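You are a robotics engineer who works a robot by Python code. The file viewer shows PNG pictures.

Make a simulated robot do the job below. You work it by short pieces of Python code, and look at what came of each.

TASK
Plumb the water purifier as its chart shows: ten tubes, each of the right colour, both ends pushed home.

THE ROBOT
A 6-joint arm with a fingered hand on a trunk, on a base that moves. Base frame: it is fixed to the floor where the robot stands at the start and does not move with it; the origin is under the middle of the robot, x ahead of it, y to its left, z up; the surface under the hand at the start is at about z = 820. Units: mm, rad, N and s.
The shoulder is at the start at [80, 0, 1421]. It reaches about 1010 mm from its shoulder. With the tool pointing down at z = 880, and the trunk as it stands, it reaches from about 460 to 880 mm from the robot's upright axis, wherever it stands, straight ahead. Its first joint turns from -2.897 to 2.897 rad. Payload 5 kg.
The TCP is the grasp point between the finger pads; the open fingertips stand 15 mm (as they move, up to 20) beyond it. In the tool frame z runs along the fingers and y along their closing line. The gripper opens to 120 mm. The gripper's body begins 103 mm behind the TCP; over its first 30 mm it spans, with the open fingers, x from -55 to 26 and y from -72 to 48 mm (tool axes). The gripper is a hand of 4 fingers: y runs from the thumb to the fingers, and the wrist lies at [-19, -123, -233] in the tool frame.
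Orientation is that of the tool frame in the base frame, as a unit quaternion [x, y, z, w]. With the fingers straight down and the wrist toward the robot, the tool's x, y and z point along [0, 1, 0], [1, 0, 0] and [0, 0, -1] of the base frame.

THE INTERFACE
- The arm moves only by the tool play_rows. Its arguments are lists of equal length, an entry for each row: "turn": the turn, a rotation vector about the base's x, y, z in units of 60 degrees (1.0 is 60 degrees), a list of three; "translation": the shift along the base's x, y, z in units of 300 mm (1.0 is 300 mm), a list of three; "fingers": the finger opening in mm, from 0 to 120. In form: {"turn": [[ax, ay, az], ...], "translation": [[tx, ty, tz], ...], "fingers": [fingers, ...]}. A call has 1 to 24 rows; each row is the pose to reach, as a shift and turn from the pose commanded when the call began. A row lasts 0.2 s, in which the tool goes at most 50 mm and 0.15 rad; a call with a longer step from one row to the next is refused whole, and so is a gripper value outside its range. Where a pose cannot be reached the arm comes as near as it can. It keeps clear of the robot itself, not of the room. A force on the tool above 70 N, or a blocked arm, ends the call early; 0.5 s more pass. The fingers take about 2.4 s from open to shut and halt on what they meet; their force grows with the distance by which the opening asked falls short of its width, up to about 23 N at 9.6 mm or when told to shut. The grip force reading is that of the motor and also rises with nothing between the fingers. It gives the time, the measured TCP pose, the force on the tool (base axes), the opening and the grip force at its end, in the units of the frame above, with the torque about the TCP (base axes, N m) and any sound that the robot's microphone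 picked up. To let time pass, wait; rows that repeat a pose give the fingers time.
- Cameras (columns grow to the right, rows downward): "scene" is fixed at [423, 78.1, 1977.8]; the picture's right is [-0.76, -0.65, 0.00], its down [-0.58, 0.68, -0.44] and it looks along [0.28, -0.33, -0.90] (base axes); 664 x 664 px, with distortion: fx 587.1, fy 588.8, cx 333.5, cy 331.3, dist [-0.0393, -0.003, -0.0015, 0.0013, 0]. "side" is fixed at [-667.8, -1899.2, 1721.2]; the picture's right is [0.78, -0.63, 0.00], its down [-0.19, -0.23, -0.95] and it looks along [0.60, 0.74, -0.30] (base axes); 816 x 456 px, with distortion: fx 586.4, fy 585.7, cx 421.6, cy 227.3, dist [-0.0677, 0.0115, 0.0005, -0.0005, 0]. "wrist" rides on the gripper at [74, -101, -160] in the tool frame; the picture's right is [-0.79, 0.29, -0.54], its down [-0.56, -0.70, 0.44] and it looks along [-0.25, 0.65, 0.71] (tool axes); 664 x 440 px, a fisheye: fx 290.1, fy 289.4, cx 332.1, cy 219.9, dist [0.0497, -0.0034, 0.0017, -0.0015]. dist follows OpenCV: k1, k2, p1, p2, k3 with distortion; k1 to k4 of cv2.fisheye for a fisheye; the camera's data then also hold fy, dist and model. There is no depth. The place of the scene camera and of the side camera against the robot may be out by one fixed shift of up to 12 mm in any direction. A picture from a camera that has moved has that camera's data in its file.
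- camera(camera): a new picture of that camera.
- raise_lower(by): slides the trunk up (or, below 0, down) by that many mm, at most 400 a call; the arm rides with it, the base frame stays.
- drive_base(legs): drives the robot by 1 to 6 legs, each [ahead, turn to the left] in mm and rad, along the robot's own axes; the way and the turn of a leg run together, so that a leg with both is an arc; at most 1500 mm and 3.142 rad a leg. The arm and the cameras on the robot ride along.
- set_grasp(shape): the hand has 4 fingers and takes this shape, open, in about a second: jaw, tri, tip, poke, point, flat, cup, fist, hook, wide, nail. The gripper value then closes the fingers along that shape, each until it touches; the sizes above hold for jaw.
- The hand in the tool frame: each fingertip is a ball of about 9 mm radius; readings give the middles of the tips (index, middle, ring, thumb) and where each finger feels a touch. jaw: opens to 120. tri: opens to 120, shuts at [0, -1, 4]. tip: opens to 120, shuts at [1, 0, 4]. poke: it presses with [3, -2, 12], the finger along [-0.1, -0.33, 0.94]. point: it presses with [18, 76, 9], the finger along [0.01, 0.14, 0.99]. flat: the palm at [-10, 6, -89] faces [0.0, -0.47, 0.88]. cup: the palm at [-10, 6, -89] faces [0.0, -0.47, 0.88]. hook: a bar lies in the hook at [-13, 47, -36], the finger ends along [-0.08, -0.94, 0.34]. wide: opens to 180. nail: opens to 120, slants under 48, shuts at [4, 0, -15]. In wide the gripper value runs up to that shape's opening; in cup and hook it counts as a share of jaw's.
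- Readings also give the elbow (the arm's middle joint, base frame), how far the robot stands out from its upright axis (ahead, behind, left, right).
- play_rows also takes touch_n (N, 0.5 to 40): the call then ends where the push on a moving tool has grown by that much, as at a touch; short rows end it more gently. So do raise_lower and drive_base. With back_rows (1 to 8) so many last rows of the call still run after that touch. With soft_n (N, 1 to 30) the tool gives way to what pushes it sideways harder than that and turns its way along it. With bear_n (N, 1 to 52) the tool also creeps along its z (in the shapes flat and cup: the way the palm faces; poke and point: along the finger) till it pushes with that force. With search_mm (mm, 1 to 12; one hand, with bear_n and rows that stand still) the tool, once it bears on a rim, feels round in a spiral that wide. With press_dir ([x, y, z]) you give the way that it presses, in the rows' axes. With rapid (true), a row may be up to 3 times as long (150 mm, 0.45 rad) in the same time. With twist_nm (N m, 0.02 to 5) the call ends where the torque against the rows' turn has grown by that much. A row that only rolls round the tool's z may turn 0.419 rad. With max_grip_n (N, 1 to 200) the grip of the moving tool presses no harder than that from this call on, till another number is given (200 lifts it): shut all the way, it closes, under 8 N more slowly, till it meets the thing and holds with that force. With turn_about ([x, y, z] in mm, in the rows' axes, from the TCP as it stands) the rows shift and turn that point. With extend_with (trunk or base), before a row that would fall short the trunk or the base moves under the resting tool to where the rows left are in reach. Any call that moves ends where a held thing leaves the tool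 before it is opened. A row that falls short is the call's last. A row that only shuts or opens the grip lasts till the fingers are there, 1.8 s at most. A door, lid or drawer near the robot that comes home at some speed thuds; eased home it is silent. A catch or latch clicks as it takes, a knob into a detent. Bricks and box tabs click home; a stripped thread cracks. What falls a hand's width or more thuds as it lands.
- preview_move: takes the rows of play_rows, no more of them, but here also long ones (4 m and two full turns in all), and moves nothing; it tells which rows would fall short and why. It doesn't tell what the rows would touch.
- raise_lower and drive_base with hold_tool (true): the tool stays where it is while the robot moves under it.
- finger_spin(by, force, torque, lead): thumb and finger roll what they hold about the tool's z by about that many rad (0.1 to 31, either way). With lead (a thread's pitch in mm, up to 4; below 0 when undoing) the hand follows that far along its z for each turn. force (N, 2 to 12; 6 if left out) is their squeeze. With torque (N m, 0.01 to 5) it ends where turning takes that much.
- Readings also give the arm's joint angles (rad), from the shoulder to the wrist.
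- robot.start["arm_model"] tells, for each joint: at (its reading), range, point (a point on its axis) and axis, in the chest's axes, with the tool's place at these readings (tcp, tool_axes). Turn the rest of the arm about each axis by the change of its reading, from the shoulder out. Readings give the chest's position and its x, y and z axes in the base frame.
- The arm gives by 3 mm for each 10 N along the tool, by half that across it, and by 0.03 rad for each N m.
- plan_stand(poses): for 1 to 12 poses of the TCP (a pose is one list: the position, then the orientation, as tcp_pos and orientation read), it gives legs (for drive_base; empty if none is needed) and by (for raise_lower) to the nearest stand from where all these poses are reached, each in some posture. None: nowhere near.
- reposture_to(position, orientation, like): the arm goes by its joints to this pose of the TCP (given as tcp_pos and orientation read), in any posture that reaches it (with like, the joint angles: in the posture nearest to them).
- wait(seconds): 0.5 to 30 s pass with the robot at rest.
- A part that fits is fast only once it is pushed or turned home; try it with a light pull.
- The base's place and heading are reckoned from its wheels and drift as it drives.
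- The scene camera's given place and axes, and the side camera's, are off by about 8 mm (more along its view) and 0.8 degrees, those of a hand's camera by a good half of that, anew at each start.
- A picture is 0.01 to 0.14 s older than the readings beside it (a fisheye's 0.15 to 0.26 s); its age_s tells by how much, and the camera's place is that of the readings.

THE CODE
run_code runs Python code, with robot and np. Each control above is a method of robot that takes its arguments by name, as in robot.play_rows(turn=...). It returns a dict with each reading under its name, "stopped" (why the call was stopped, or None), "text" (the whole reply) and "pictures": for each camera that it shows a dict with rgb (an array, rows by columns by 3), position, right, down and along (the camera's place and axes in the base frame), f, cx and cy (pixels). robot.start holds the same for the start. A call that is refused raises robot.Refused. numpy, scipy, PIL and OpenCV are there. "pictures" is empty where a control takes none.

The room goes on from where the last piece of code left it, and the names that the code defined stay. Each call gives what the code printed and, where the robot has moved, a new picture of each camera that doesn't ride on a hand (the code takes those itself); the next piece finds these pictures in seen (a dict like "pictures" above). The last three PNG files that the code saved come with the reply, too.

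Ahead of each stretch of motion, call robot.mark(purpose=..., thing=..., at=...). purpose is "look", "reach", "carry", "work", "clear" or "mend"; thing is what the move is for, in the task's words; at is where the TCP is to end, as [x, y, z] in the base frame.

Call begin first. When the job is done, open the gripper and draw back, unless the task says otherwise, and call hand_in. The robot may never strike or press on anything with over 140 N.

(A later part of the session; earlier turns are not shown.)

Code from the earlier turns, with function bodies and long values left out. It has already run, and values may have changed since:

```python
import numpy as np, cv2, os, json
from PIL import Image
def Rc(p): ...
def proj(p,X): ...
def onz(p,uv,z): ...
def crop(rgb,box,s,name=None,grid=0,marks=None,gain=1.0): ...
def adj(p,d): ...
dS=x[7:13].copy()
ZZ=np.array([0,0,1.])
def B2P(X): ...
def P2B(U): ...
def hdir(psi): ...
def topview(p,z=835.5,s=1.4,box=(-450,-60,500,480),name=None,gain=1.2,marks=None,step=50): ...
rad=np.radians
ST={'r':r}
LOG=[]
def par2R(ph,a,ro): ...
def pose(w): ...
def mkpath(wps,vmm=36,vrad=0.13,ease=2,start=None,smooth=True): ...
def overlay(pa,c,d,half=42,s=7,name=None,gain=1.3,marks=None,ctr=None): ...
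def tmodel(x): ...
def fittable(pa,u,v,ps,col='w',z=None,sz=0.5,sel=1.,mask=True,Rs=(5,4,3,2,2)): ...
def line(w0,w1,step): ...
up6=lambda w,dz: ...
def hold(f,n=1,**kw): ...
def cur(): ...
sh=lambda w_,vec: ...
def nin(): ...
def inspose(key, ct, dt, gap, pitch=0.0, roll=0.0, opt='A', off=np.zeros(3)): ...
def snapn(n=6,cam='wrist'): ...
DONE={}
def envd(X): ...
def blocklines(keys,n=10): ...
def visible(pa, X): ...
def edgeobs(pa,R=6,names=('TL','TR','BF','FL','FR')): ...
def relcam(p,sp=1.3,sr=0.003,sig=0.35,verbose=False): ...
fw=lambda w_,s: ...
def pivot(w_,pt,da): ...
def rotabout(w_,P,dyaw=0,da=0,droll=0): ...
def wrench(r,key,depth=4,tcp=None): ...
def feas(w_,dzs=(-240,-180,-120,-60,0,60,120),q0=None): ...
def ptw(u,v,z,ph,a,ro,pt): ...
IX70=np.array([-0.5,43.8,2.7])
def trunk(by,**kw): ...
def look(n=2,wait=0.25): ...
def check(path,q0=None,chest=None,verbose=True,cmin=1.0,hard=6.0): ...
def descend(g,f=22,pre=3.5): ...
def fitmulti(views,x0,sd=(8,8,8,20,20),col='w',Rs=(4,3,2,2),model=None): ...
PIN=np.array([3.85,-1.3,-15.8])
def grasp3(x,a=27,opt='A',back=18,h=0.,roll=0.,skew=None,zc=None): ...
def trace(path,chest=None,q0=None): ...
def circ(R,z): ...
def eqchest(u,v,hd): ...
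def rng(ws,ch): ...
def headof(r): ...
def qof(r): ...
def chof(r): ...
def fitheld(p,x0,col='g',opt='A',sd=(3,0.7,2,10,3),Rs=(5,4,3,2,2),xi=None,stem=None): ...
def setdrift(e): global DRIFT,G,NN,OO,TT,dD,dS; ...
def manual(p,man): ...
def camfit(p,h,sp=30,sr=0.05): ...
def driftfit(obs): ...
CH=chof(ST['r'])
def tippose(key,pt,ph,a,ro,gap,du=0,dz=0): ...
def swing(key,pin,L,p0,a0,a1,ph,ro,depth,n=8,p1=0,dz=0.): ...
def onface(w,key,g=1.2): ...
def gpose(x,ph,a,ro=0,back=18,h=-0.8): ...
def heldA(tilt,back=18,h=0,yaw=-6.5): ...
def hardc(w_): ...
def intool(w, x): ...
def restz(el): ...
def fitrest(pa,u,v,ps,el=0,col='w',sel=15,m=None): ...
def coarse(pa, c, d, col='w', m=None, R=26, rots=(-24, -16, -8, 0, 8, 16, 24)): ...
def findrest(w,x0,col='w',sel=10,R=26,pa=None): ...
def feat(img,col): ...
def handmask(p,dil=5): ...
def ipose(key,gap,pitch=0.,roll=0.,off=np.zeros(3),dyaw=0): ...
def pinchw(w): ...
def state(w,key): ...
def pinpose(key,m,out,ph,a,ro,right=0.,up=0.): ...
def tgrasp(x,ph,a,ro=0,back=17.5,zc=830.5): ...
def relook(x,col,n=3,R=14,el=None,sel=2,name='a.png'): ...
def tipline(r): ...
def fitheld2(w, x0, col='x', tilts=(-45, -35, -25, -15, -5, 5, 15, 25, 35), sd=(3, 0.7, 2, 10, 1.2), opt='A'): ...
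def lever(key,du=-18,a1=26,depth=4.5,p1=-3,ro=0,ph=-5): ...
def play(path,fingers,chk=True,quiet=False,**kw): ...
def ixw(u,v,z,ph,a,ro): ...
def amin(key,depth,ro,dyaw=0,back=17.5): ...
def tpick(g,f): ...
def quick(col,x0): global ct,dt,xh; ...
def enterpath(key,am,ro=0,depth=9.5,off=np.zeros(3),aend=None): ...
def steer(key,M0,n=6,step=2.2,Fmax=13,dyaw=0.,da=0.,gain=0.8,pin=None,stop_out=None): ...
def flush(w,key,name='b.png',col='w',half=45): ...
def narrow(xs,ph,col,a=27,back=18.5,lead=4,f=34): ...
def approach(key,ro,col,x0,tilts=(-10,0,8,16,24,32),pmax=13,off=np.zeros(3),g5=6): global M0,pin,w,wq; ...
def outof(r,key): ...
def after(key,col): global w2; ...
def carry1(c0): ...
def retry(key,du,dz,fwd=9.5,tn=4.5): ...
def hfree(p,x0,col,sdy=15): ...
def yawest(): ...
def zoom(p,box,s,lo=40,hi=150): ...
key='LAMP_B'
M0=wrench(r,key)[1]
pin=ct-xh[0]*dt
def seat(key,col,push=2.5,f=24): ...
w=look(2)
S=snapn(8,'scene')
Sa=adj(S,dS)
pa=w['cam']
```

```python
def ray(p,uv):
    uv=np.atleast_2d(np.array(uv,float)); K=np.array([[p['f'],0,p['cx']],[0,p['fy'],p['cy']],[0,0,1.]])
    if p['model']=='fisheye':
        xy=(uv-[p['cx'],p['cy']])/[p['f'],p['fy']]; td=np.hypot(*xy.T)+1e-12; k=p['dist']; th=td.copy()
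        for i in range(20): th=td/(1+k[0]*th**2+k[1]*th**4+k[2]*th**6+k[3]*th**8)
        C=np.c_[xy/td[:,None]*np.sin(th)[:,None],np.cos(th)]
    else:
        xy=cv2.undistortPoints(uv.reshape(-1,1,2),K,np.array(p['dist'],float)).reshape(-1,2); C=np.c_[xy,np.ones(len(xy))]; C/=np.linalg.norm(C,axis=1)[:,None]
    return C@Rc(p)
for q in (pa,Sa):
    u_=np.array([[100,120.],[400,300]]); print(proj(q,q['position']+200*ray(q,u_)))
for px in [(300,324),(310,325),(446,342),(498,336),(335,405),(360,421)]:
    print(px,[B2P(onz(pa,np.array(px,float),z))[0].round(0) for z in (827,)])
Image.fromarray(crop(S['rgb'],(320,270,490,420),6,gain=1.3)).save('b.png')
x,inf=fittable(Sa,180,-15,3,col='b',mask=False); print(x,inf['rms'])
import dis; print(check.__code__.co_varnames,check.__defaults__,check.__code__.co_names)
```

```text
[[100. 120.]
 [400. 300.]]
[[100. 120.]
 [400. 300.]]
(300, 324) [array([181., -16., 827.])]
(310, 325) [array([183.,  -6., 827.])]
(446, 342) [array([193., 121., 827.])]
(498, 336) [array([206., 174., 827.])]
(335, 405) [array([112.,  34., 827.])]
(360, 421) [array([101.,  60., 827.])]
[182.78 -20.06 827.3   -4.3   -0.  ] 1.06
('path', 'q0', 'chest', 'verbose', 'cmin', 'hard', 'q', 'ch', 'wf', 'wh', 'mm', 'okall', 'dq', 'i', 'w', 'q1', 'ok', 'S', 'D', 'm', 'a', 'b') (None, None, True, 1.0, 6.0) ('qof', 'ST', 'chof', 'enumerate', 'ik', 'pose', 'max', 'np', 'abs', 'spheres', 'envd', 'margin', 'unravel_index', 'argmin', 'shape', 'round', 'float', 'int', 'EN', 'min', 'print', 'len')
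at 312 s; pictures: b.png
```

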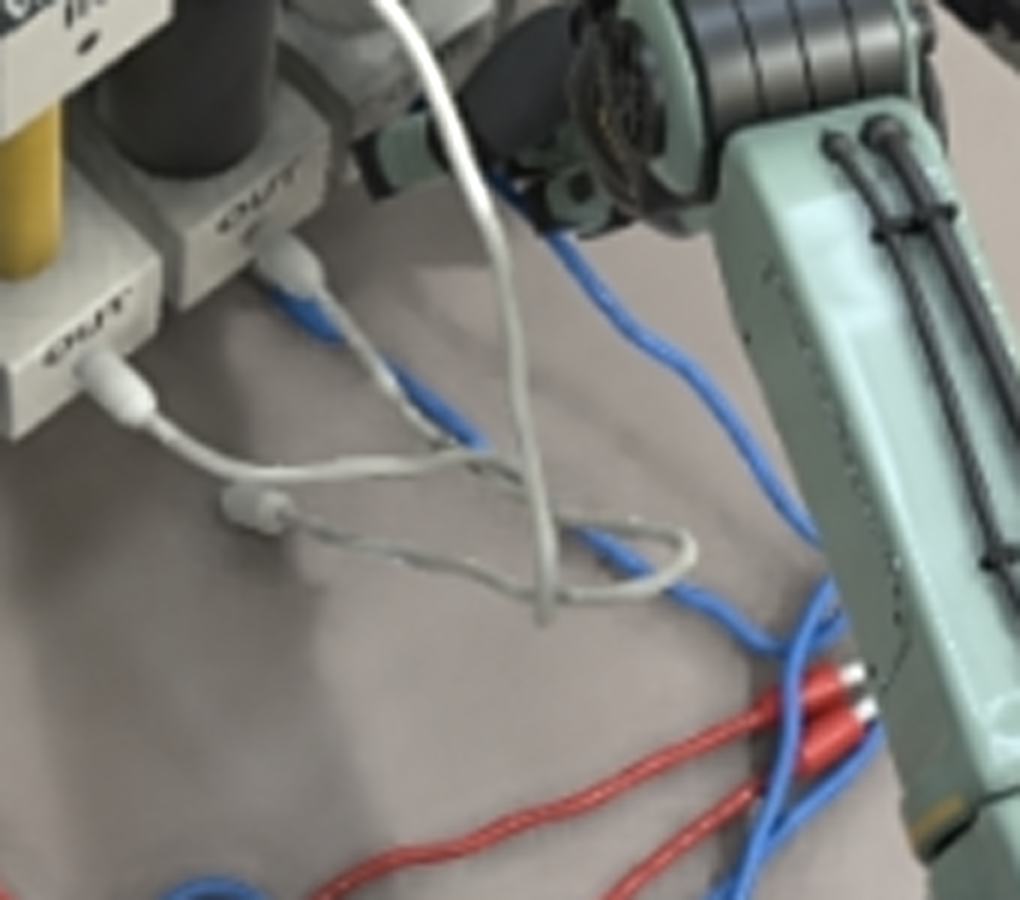

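```python
for nm,(u,v,ps) in dict(P1=(97,261,92),P2=(98,282,120)).items():
    x,inf=fittable(Sa,u,v,ps,col='b',mask=False,Rs=(3,2,2)); print(nm,x.round(1),inf['rms']); globals()[nm]=x
print('base',B2P(chof(ST['r'])).round(0) if callable(chof) else None, 'IX70',IX70,'PIN',PIN)
mid=(tmodel(P1)[0]-5*tmodel(P1)[1]+tmodel(P2)[0]-5*tmodel(P2)[1])/2; m=B2P(mid); print(m)
c0=cur(); e=ixw(m[0],m[1],858,105,24,10); print(e.round(0))
R=par2R(*c0[3:]); w1=sh(c0,-32*R[:,2]-8*nin())
wps=[w1,[250,120,975,-4,28,29],[250,300,985,10,26,25],[130,310,930,95,24,10],e]
pth=mkpath(wps,vmm=40); ok,_=check(pth); print(len(pth),ok)
print(pth.round(0))
```

```text
P1 [ 92.3 259.5 827.3  96.    0. ] 0.46
P2 [ 97.6 283.8 827.3 120.1   0. ] 0.32
base [ -64.  766. 1467.] IX70 [-0.5 43.8  2.7] PIN [  3.85  -1.3  -15.8 ]
[ 99.58 270.13 827.3 ]
[111. 311. 868. 105.  24.  10.]
rows 22 ik True margin (0.23, 4, 18) hard (20.8, 0, 'front', 0) fingers (16.6, 14, 'front', 0) dq 0.19 q_end [ 0.91  0.18  1.56  0.61 -1.75 -0.76]
22 True
[[232.  14. 911.  -4.  28.  29.]
 [239.  35. 926.  -4.  28.  29.]
 [245.  68. 947.  -4.  28.  29.]
 [248. 104. 963.  -3.  28.  29.]
 [249. 143. 973.  -2.  28.  28.]
 [250. 183. 978.   1.  27.  28.]
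 [250. 222. 981.   4.  27.  27.]
 [244. 257. 980.  11.  26.  25.]
 [236. 277. 977.  18.  26.  24.]
 [227. 288. 974.  25.  26.  22.]
 [218. 296. 970.  32.  26.  21.]
 [208. 301. 966.  39.  25.  20.]
 [198. 304. 961.  47.  25.  19.]
 [188. 305. 957.  54.  25.  17.]
 [178. 306. 951.  61.  25.  16.]
 [167. 307. 945.  68.  25.  15.]
 [157. 308. 937.  76.  24.  14.]
 [146. 309. 927.  83.  24.  12.]
 [135. 309. 915.  90.  24.  11.]
 [124. 310. 898.  98.  24.  10.]
 [115. 311. 880. 103.  24.  10.]
 [111. 311. 868. 105.  24.  10.]]
at 312 s; pictures: none, as the robot has not moved
```

```python
robot.mark(purpose='reach',thing='blue tube plug for MINERAL OUT',at=P2B(e[:3]).tolist())
f=np.interp(np.arange(len(pth)),[0,4,16,30],[25,25,70,70])
r=play(pth,f,quiet=True)
w=look(3); ST['cmd']=w['true'] if len(w['holes'])>=2 else ST['cmd']
Image.fromarray(w['rgb'].astype(np.uint8)).resize((1328,880),Image.LANCZOS).save('a.png')
S=snapn(6,'scene'); Sa=adj(S,dS); topview(Sa,z=828,s=1.5,box=(-400,-60,460,440),name='b.png')
```

```text
t317.3 at [113.3 312.5 868.1 104.9  24.4  10.3] F [ 0.6  0.9 -0.3] gap 70.0 grip 0.2 tips [1.0, 43.8, 3.7] [0.6, -45.1, 1.9] {'stops so far': '1, the hardest at 90 N'}
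true [112.9 312.  866.2 104.8  24.4  10. ] cmd [111.2 311.2 868.2 105.   24.   10. ] holes 2
at 317 s; pictures: scene, side, a.png, b.png
```

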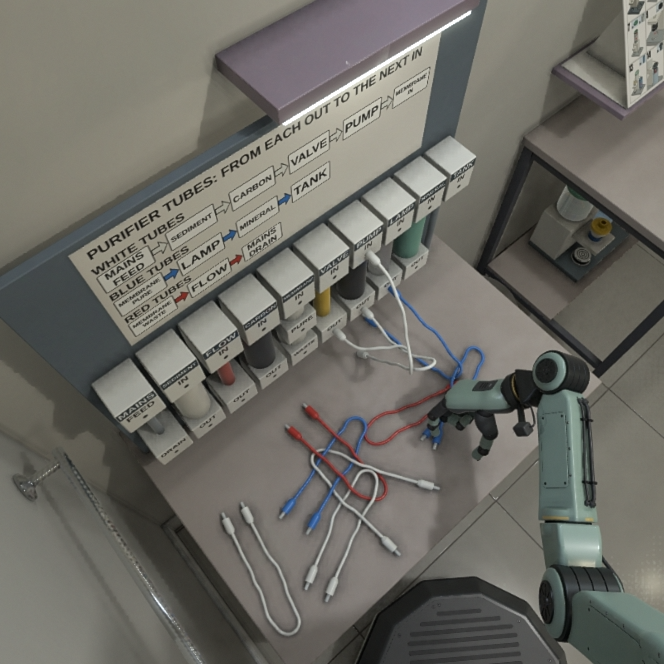

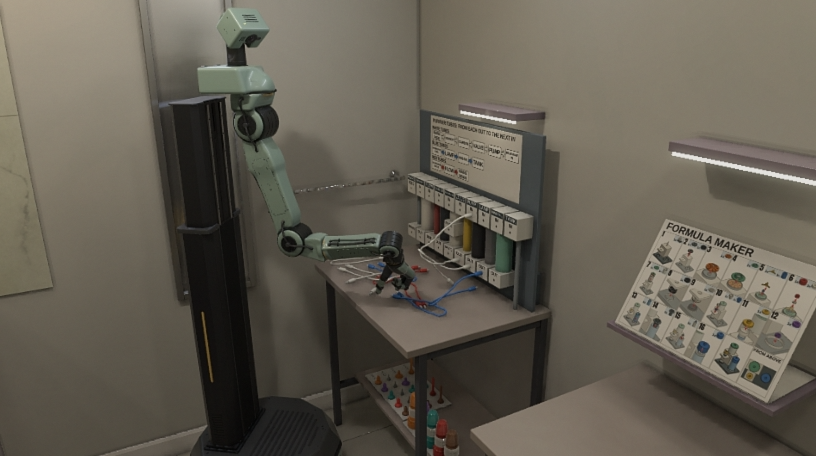

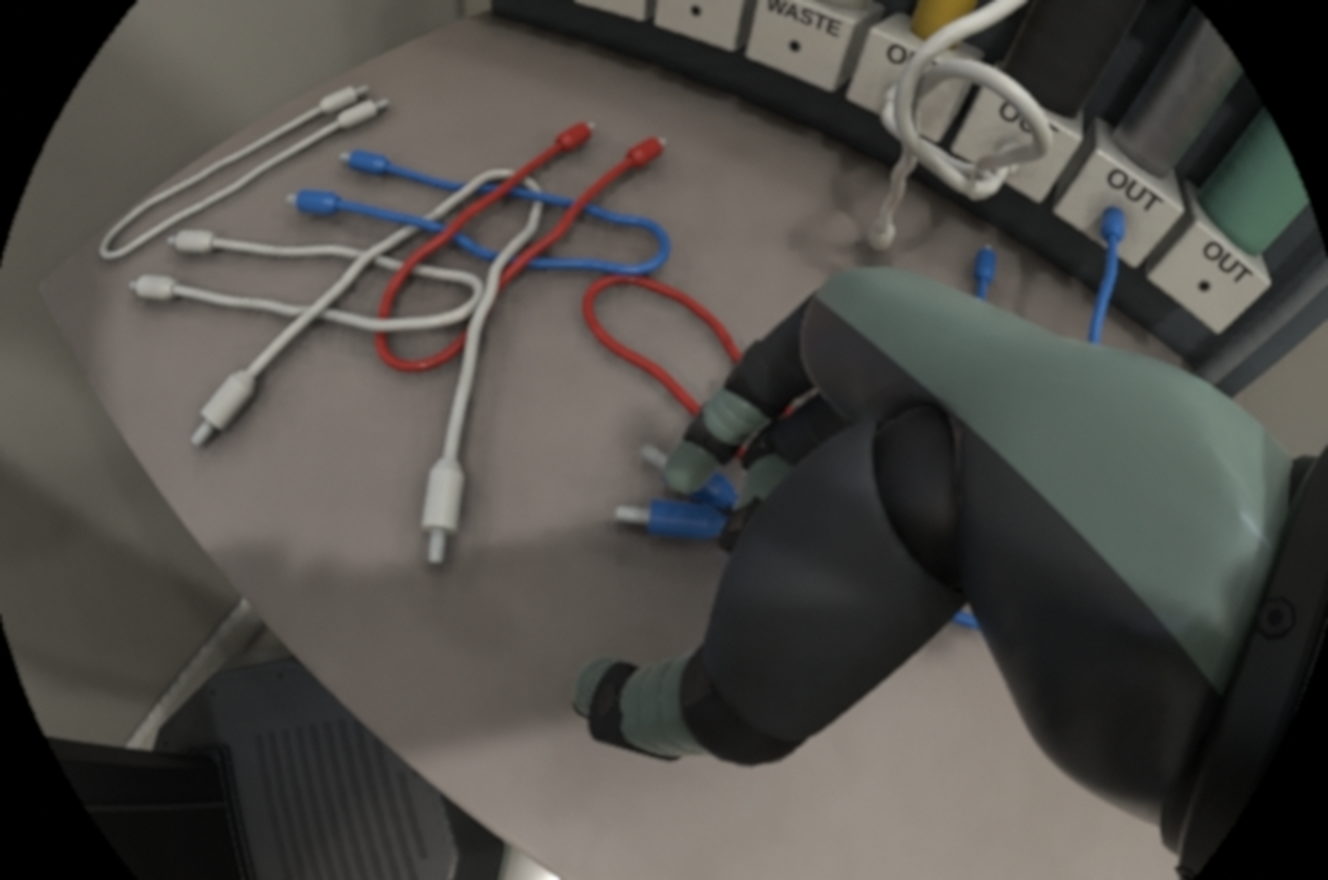

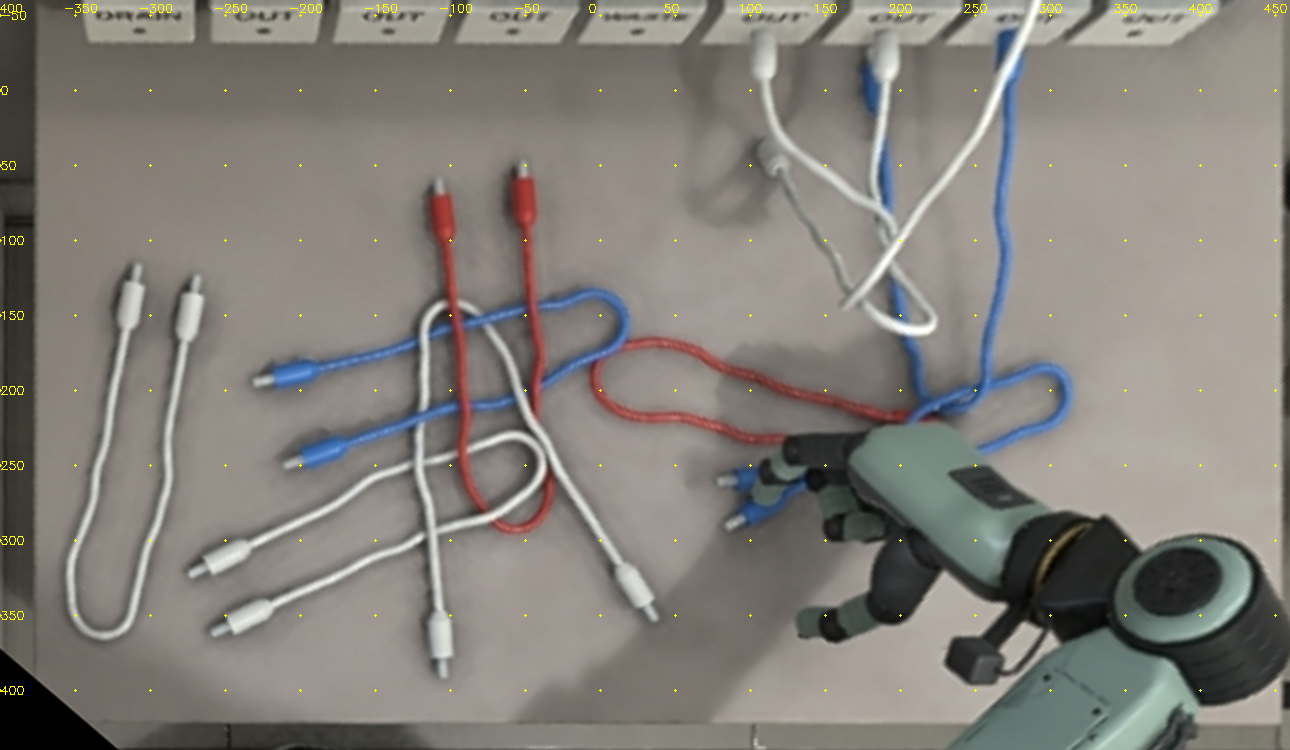

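```python
S=snapn(12,'scene'); Sa=adj(S,dS); topview(Sa,z=830,s=6,box=(170,140,340,270),name='a.png',gain=1.4)
Sd=snapn(12,'side'); Image.fromarray(crop(Sd['rgb'],(380,230,520,340),8,gain=1.5)).save('b.png')
x2=findrest(w,P2,col='b',R=12,sel=3); overlay(w['cam'],*tmodel(x2),name='c.png',gain=1.5,half=50,s=6,marks=list(proj(w['cam'],[tmodel(P1)[0],tmodel(P1)[0]+13.8*tmodel(P1)[1]])))
```

```text
plug [ 95.1 283.7 827.4 117.5   0.1] score 23.3 0.63 69.0
at 317 s; pictures: a.png, b.png, c.png
```

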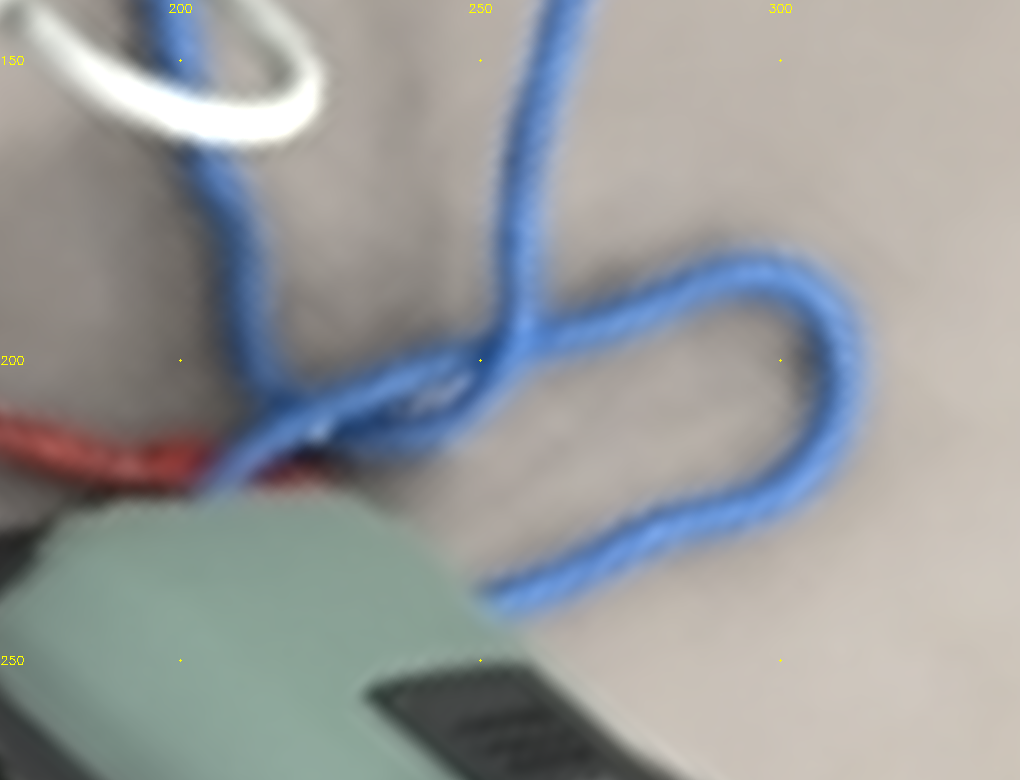

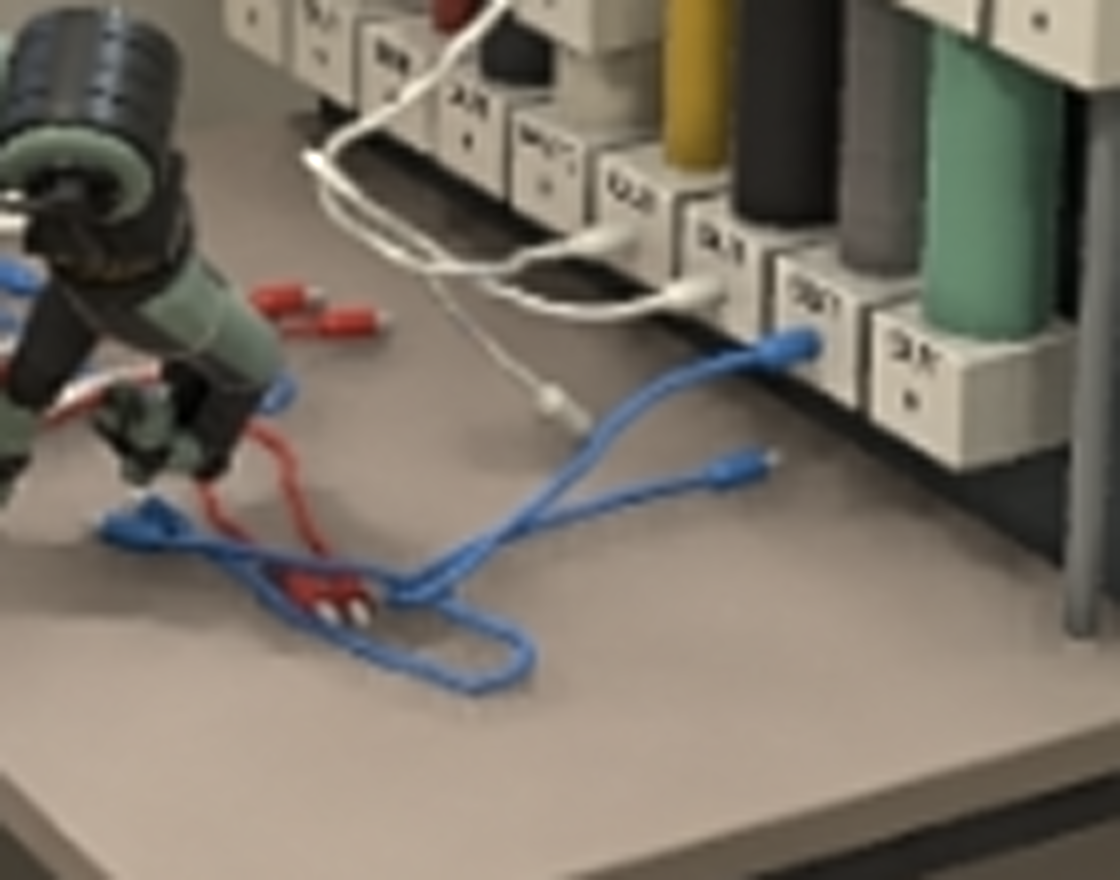

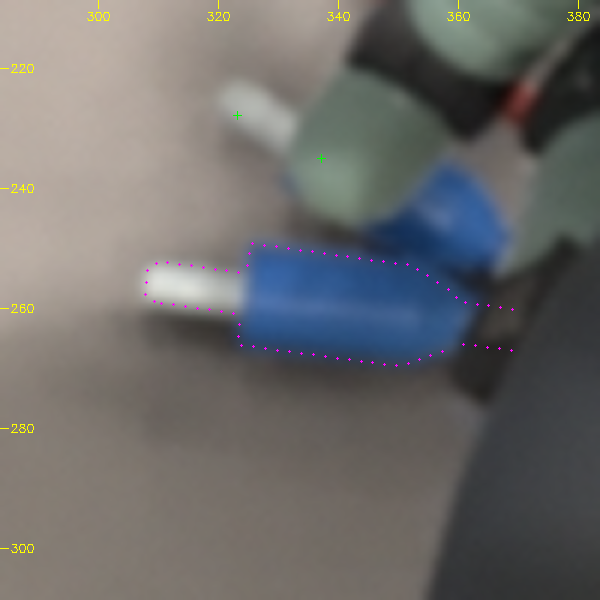

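```python
for ph in (115,125,135):
    g=tgrasp([112,330,827.3,ph,0],ph,31,back=18); print(ph,g.round(0),feas(g,dzs=(-60,0,60)))
c_,d_=heldA(22,18,2,-10)
for ro in (5,15,22,29):
    print(ro,[amin('MIN_B',d,ro) for d in (3,9.5,14)],feas(inspose('MIN_B',*heldA(30,18,2,-10),-14,roll=ro),dzs=(-60,0,60)))
print(CH, chof(ST['r']))
```

```text
115 [123. 323. 815. 115.  31.   0.]  -60:m0.06j4c33q7=-0.9 0:m0.18j4c33q7=-1.0 60:m0.32j4c33q7=-1.2
125 [122. 321. 815. 125.  31.   0.]  -60:m-0.02j4c33q7=-1.0 0:m0.11j4c33q7=-1.1 60:m0.26j4c33q7=-1.3
135 [120. 320. 815. 135.  31.   0.]  -60:m-0.08j4c33q7=-1.1 0:m0.05j4c33q7=-1.3 60:m0.23j4c33q7=-1.4
5 [np.int64(26), np.int64(28), np.int64(30)]  -60:m0.79j4c1q7=1.6 0:m0.88j2c1q7=1.6 60:m0.60j2c1q7=1.8
15 [np.int64(26), np.int64(28), np.int64(30)]  -60:m0.72j4c1q7=1.5 0:m0.84j2c1q7=1.6 60:m0.55j2c1q7=1.6
22 [np.int64(26), np.int64(28), np.int64(30)]  -60:m0.68j4c1q7=1.5 0:m0.77j2c1q7=1.5 60:m0.44j2c1q7=1.6
29 [np.int64(26), np.int64(28), np.int64(30)]  -60:m0.65j4c1q7=1.5 0:m0.67j2c1q7=1.5 60:--
[  17.59  -74.5  1420.5 ] [  17.9  -74.7 1467.4]
at 317 s; pictures: none, as the robot has not moved
```

```python
P2=x2
a0=ixw(97,269.8,840,105,24,10); a1=ixw(97,269.8,832.6,105,24,10)
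r=play(np.r_[mkpath([a0],vmm=12,ease=1),line(a0,a1,2.5)],70,touch_n=4,chk=False)
print(r['stopped'],r.get('touch'))
if not r['stopped']:
    a2=ixw(126,312,832.6,112,24,10)
    r=play(mkpath([a2],vmm=14,ease=1),70,chk=False)
w=look(3)
Image.fromarray(w['rgb'].astype(np.uint8)).resize((1328,880),Image.LANCZOS).save('a.png')
```

```text
t318.9 at [107.6 310.2 846.1 105.   24.   10.4] F [ 0.4 -0.2  0.2] gap 70.0 grip 0.1 tips [1.0, 43.8, 3.7] [0.6, -45.1, 1.9] {'stops so far': '1, the hardest at 90 N'}
None None
t320.3 at [141.3 349.7 846.7 111.8  23.7  10.1] F [-0.4 -0.8  0.3] gap 70.0 grip 0.2 tips [1.0, 43.8, 3.7] [0.6, -45.1, 1.9] {'stops so far': '1, the hardest at 90 N'}
true [141.5 351.3 846.4 112.1  23.8  10. ] cmd [142.6 351.3 842.8 112.   24.   10. ] holes 0
at 321 s; pictures: scene, side, a.png
```

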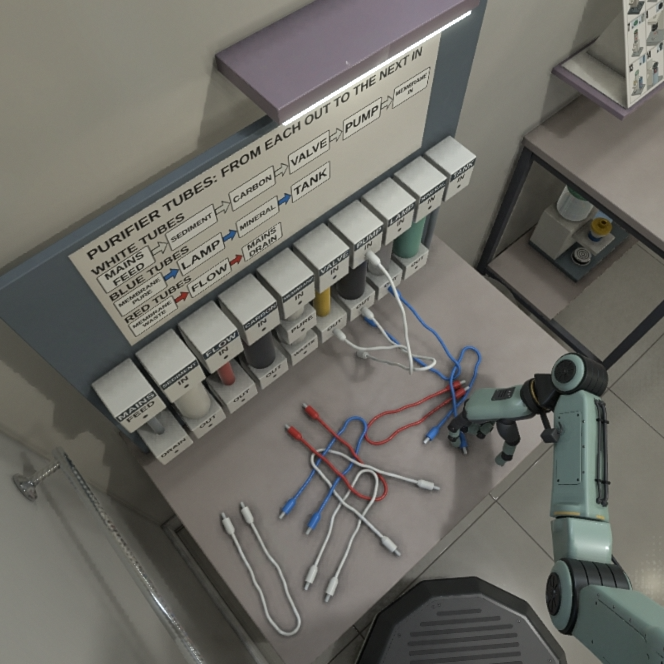

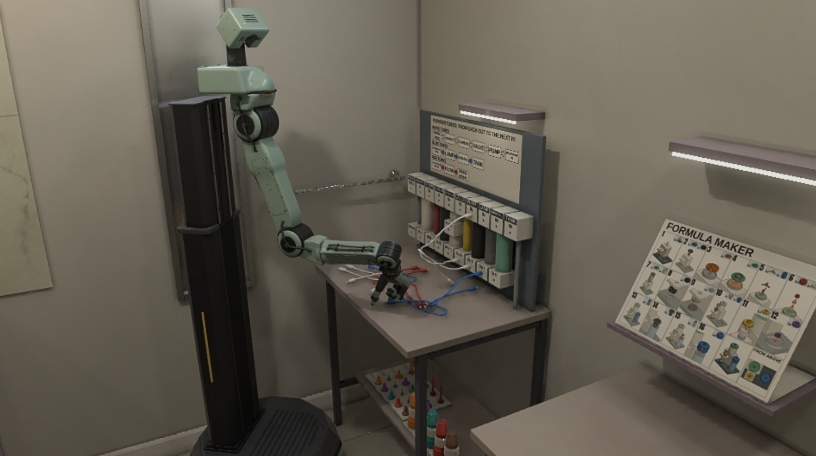

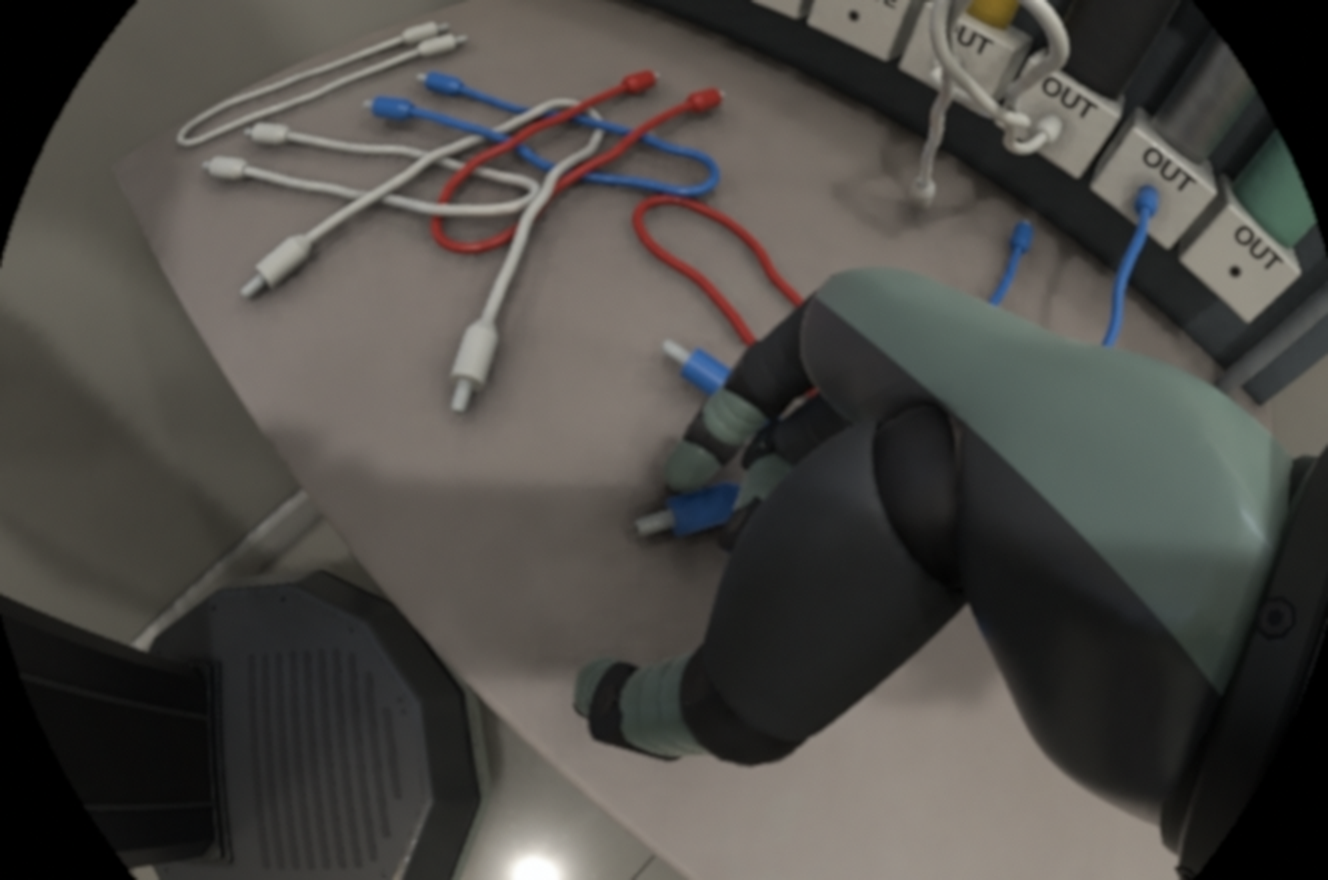

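```python
pa=w['cam']
a=B2P(onz(pa,[336,257],827.3))[0]; b=B2P(onz(pa,[365,250],827.3))[0]; ps=np.degrees(np.arctan2(-(a[0]-b[0]),-(a[1]-b[1]))); print(a,b,ps)
xs=findrest(w,[a[0],a[1],827.3,ps,0],col='b',R=8,sel=3); overlay(pa,*tmodel(xs),name='a.png',gain=1.6,half=50,s=6)
S=snapn(6,'scene'); Sa=adj(S,dS); topview(Sa,z=828,s=3,box=(0,150,350,420),name='b.png')
for ph in (130,138,145):
    g=tgrasp(xs,ph,31,back=18); print(ph,g.round(0),feas(g,dzs=(47,))); check([g])
print(ST['r']['joint_angles'] if 'joint_angles' in ST['r'] else ST['r'].keys())
```

```text
[130.59 326.32 827.3 ] [143.48 306.01 827.3 ] 147.58406857931732
plug [131.1 327.7 827.4 150.4  -1.2] score 22.9 0.87 70.0
130 [135. 314. 815. 130.  31.   0.]  47:m0.22j4c33q7=-1.3
rows 1 ik True margin (0.22, 4, 0) hard (32.8, 11, 'table', 0) fingers (-1.1, 14, 'table', 0) dq 0.59 q_end [ 0.96  0.46  0.87  0.69 -1.78 -1.34]
138 [136. 315. 815. 138.  31.   0.]  47:m0.20j4c33q7=-1.5
rows 1 ik True margin (0.2, 4, 0) hard (32.8, 11, 'table', 0) fingers (-1.1, 14, 'table', 0) dq 0.70 q_end [ 0.92  0.53  0.76  0.64 -1.81 -1.46]
145 [136. 315. 815. 145.  31.   0.]  47:m0.19j4c33q7=-1.6
rows 1 ik True margin (0.19, 4, 0) hard (32.8, 11, 'table', 0) fingers (-1.1, 14, 'table', 0) dq 0.81 q_end [ 0.89  0.59  0.64  0.59 -1.82 -1.56]
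dict_keys(['stopped', 'text', 'time', 'tcp_pos', 'orientation', 'wrist_force', 'ft_torque', 'finger_gap', 'grasp_force', 'shape', 'fingertips', 'joint angles', 'elbow', "joints allow a turn about the tool's z of", 'trunk travel left (down, up)', 'robot x, y, heading', 'stands out', 'chest position', 'chest axes', 'stops so far', 'pictures'])
at 321 s; pictures: a.png, b.png
```

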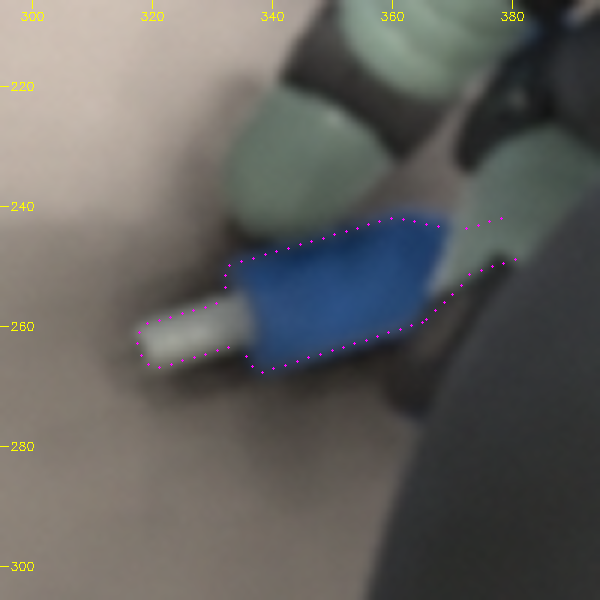

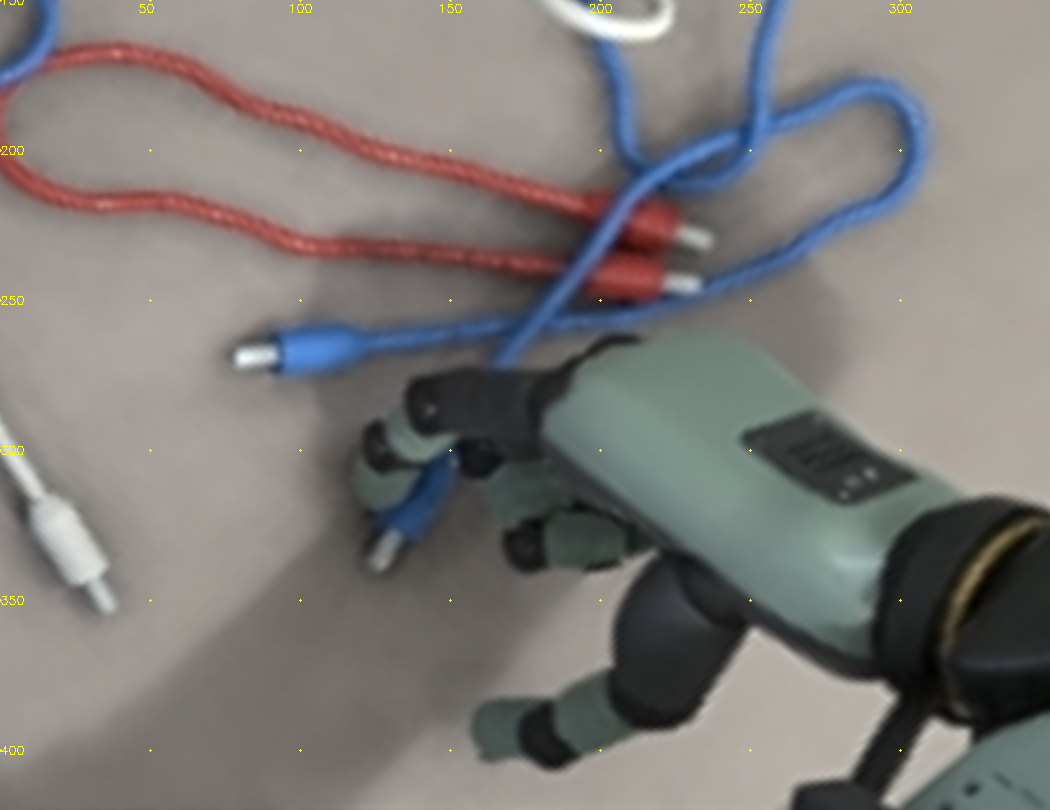

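```python
ST['cmd']=np.r_[w['true'][:2],844.5,w['true'][3:]]
c0=cur(); g=sh(tgrasp(xs,141,31,back=18),3*hdir(rad(141-90))); e=up6(g,7)
fr=np.array([.12,.28,.46,.64,.82,.95,1]); fz=np.array([0,0.03,.15,.35,.6,.85,1]); P=c0+(e-c0)*fr[:,None]; P[:,2]=c0[2]+(e[2]-c0[2])*fz
fs=[62,54,46,38,34,34,34]
for p_,f_ in zip(P,fs):
    t,R=pose(p_); k=(f_-34)/36; ix=np.array([3,27,-13])*(1-k)+IX70*k; th_=np.array([1,-27,-14])*(1-k)+np.array([0.6,-45,2])*k
    print(p_.round(0),B2P(t+R@ix).round(0),B2P(t+R@th_).round(0))
check(P)
```

```text
[141. 347. 844. 116.  25.   9.] [123. 311. 839.] [158. 383. 852.]
[139. 341. 844. 120.  26.   7.] [122. 309. 844.] [159. 371. 853.]
[138. 334. 841. 125.  27.   5.] [120. 306. 846.] [159. 358. 852.]
[136. 327. 837. 131.  28.   4.] [120. 302. 846.] [159. 345. 850.]
[135. 320. 831. 136.  30.   2.] [118. 298. 843.] [158. 334. 844.]
[134. 315. 825. 140.  31.   0.] [116. 294. 838.] [159. 328. 838.]
[134. 313. 822. 141.  31.   0.] [115. 293. 835.] [159. 325. 834.]
rows 7 ik True margin (0.14, 4, 4) hard (39.8, 11, 'table', 6) fingers (5.9, 14, 'table', 6) dq 0.15 q_end [ 0.91  0.54  0.76  0.62 -1.84 -1.47]
at 321 s; pictures: none, as the robot has not moved
```

```python
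r=play(P,fs,chk=False,touch_n=4)
w,xs=relook(xs,'b',R=24,sel=4)
```

```text
t323.0 at [135.1 315.9 830.7 138.9  30.6   1.1] F [-0.3 -0.4  3.1] gap 34.5 grip 0.0 tips [3.4, 28.2, -14.9] [2.7, -26.7, -15.2] touch [[-3.3, 27.8, -6.3], None, None, None] STOP stopped in row 7: the force on the tool changed by as much as was asked; the commanded pose now lies on the ro {'stops so far': '1, the hardest at 90 N'}
true [135.3 317.7 829.9 138.8  30.6   0.8] cmd [135.1 315.9 830.7 138.9  30.6   1.1] holes 1
plug [114.6 312.  827.3 157.8  -0.8] score 7.8 0.96 29.0
in tool [  6.9  23.   17.6  31.7 -19. ]
at 323 s; pictures: scene, side, a.png
```

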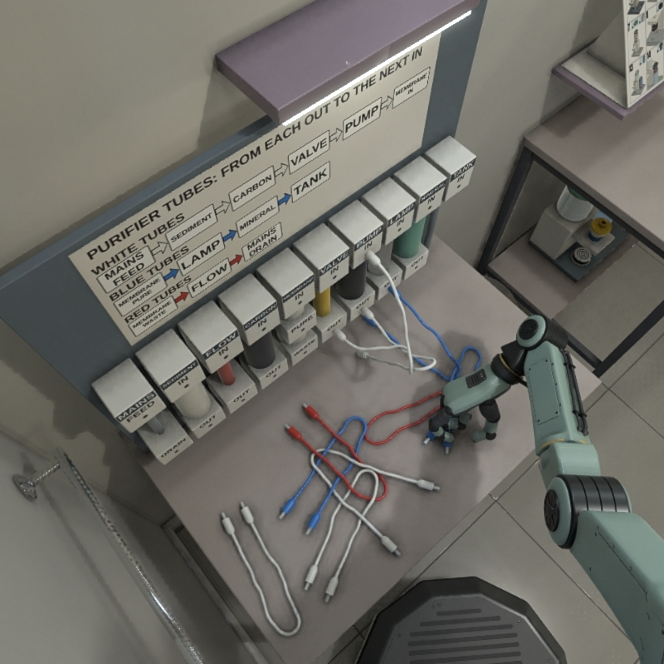

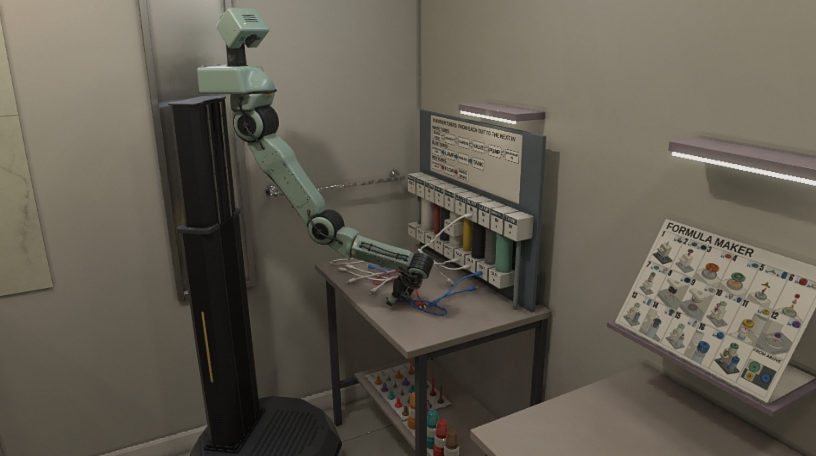

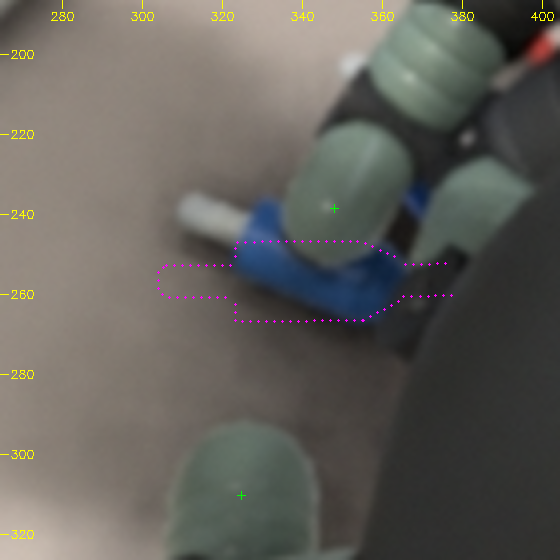

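```python
pa=w['cam']
a=B2P(onz(pa,[326,245],827.3))[0]; b=B2P(onz(pa,[358,259],827.3))[0]; ps=np.degrees(np.arctan2(-(a[0]-b[0]),-(a[1]-b[1]))); print(a,b,ps)
xs,inf=fitrest(pa,a[0],a[1],ps,0,col='b',sel=3,m=handmask(w,3)); print(xs,inf['rms'],inf['W'],intool(w,xs)); overlay(pa,*tmodel(xs),name='a.png',gain=1.6,half=50,s=6)
S=snapn(6,'scene'); Sa=adj(S,dS); topview(Sa,z=828,s=4,box=(30,180,280,380),name='b.png')
t,R=pose(w['true']); T=np.array(w['r']['fingertips']); print([B2P(t+R@x).round(1) for x in T])
```

```text
[105.61 306.19 827.3 ] [125.49 289.89 827.3 ] 129.34863297107387
[106.69 305.91 828.   130.62   1.67] 0.67 68.0 [18.4 28.  17.4 28.8  8.2]
[array([117. , 295.5, 844. ]), array([163.4, 291.9, 872.6]), array([181. , 276.3, 869.4]), array([158.8, 331.1, 844.7])]
at 323 s; pictures: a.png, b.png
```

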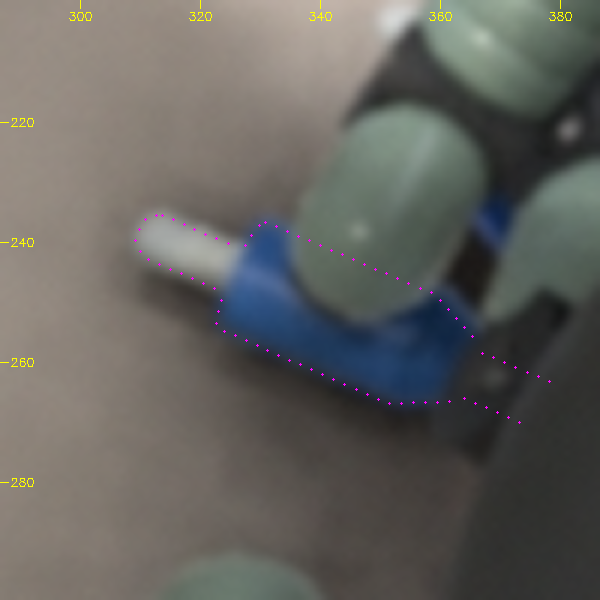

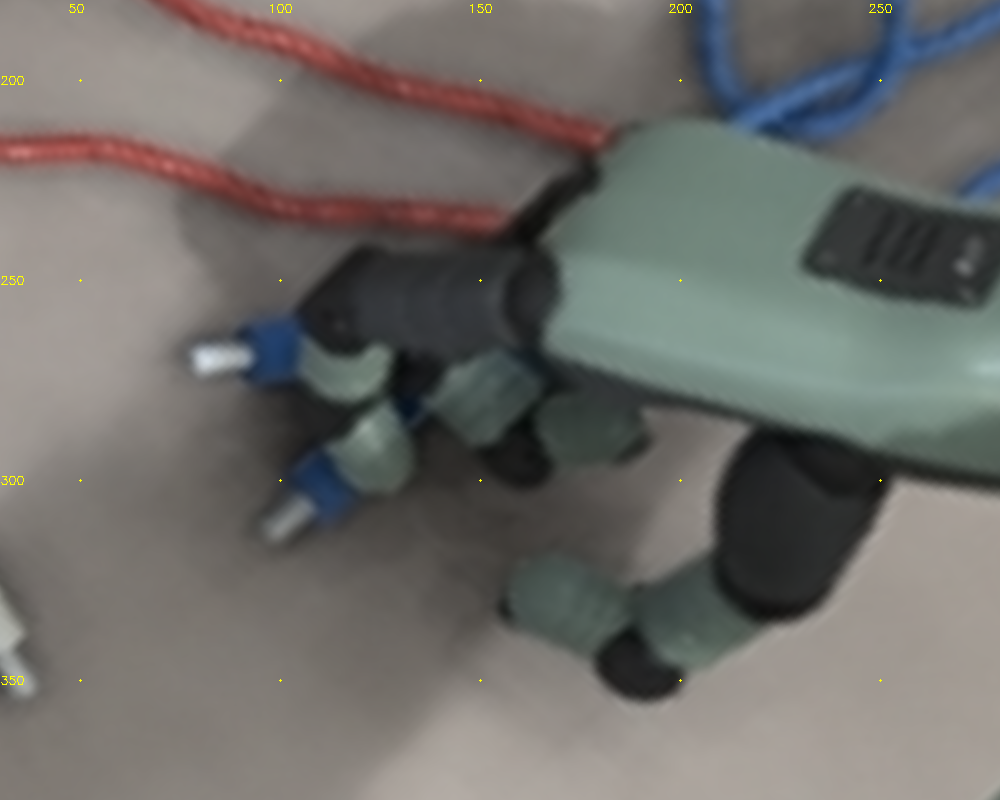

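```python
tab={}
for l in LOG:
    if l.get('shape')=='nail' and not l.get('touch') and l['finger_gap']>10:
        tab.setdefault(round(l['finger_gap']),[]).append(np.array(l['fingertips'])[[0,3,1]].ravel())
for k in sorted(tab): print(k,len(tab[k]),np.mean(tab[k],0).round(1))
```

```text
15 1 [  3.8  16.9 -13.6   3.9 -18.3 -16.2 -11.2  -4.  -56.1]
17 3 [  3.9  18.5 -15.2   3.1 -17.8 -17.1 -10.4  -4.4 -54.8]
18 1 [  4.1  17.1 -14.6   2.2 -19.1 -17.3 -10.7  -3.9 -57.1]
20 1 [  4.1  18.7 -13.6   1.5 -20.2 -16.3 -11.7  -3.4 -56.9]
22 1 [  4.   20.6 -15.7   3.1 -20.8 -17.  -11.6  -5.3 -53.8]
23 2 [  3.7  20.4 -14.8   3.2 -22.1 -16.4 -11.4  -4.6 -56. ]
24 6 [  4.   21.1 -14.7   3.2 -22.  -16.4 -11.8  -4.2 -55.2]
25 4 [  4.   22.  -14.8   2.9 -23.  -17.1 -10.9  -3.6 -55. ]
26 2 [  3.4  22.8 -15.2   1.8 -22.4 -16.  -11.   -4.8 -57.2]
27 2 [  4.2  22.4 -14.8   3.  -23.5 -15.7 -11.3  -4.2 -56.1]
28 4 [  4.   22.9 -15.2   2.8 -23.3 -16.4 -11.3  -3.8 -55.5]
29 1 [  2.7  24.2 -13.4   1.6 -26.2 -16.1 -12.1  -4.2 -55.3]
30 2 [  4.6  25.8 -15.5   2.3 -26.4 -17.  -11.8  -3.7 -54.4]
33 1 [  4.7  25.1 -14.4   2.5 -27.1 -16.1 -10.8  -5.  -56.3]
34 3 [  2.9  26.2 -15.1   2.9 -27.  -16.3 -10.8  -4.  -55.9]
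36 1 [  2.8  27.7 -13.9   3.3 -27.9 -16.  -12.1  -4.2 -55.3]
44 1 [  2.4  31.  -14.5   3.3 -31.8 -18.  -12.1  -4.2 -55.3]
51 2 [  1.7  34.4 -11.    1.4 -36.1 -13.9 -12.1  -4.2 -55.3]
70 10 [  0.3  43.8   3.    0.3 -44.9   2.4 -11.3  -4.  -55.2]
71 2 [ -0.2  44.2   1.7   0.6 -45.2   1.9 -10.6  -3.9 -54.5]
86 1 [ -0.1  52.8   5.3   1.7 -52.2   3.2 -11.3  -4.3 -55.6]
88 1 [  0.4  54.    5.4  -0.2 -54.5   2.5 -11.3  -4.3 -55.6]
at 323 s; pictures: none, as the robot has not moved
```

```python
def IXg(g): return np.array([np.interp(g,[25,44,70],[3.8,2.5,0.3]),9+g/2,np.interp(g,[46,51,60,70,86],[-14.8,-11,-3,3,5.3])])
ST['cmd']=w['true'].copy()
robot.mark(purpose='mend',thing='blue tube plug for MINERAL OUT',at=P2B([134,307,815]).tolist())
P=[ptw(116,295,850,138,30,2,IXg(34)),ptw(111,292,853,135,28,5,IXg(46)),ptw(106,289,853,131,26,8,IXg(58)),ptw(104,287.5,850,128,25,10,IXg(70)),ptw(104,287.2,845,128,25,10,IXg(70))]
print(np.round(P)); check(P)
r=play(P,[34,44,57,70,70],chk=False)
w,xs=relook(xs,'b',R=10,sel=3)
t,R=pose(w['true']); T=np.array(w['r']['fingertips']); print([B2P(t+R@x).round(1) for x in T])
```

```text
[[133. 316. 837. 138.  30.   2.]
 [131. 319. 842. 135.  28.   5.]
 [130. 319. 853. 131.  26.   8.]
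 [132. 320. 860. 128.  25.  10.]
 [132. 320. 855. 128.  25.  10.]]
rows 5 ik True margin (0.11, 4, 3) hard (54.9, 11, 'table', 0) fingers (20.8, 16, 'table', 0) dq 0.15 q_end [ 0.89  0.33  1.29  0.57 -1.89 -1.13]
t324.8 at [130.5 318.5 854.2 128.9  25.   10. ] F [ 0.2 -0.5 -0.5] gap 67.3 grip 0.0 tips [1.0, 42.9, 3.0] [0.8, -44.2, 2.3] {'stops so far': '1, the hardest at 90 N'}
true [131.7 319.6 854.5 128.8  25.3   9.9] cmd [131.6 320.  855.2 128.   25.   10. ] holes 1
plug [104.6 303.7 828.  131.6   1.6] score 24.4 0.71 78.0
in tool [11.9 35.5 37.2 24.1 -3. ]
[array([103.8, 288.3, 844.9]), array([156.1, 295.9, 900.6]), array([176.3, 283.5, 900.1]), array([157.9, 354.8, 860.4])]
at 325 s; pictures: scene, side, a.png
```

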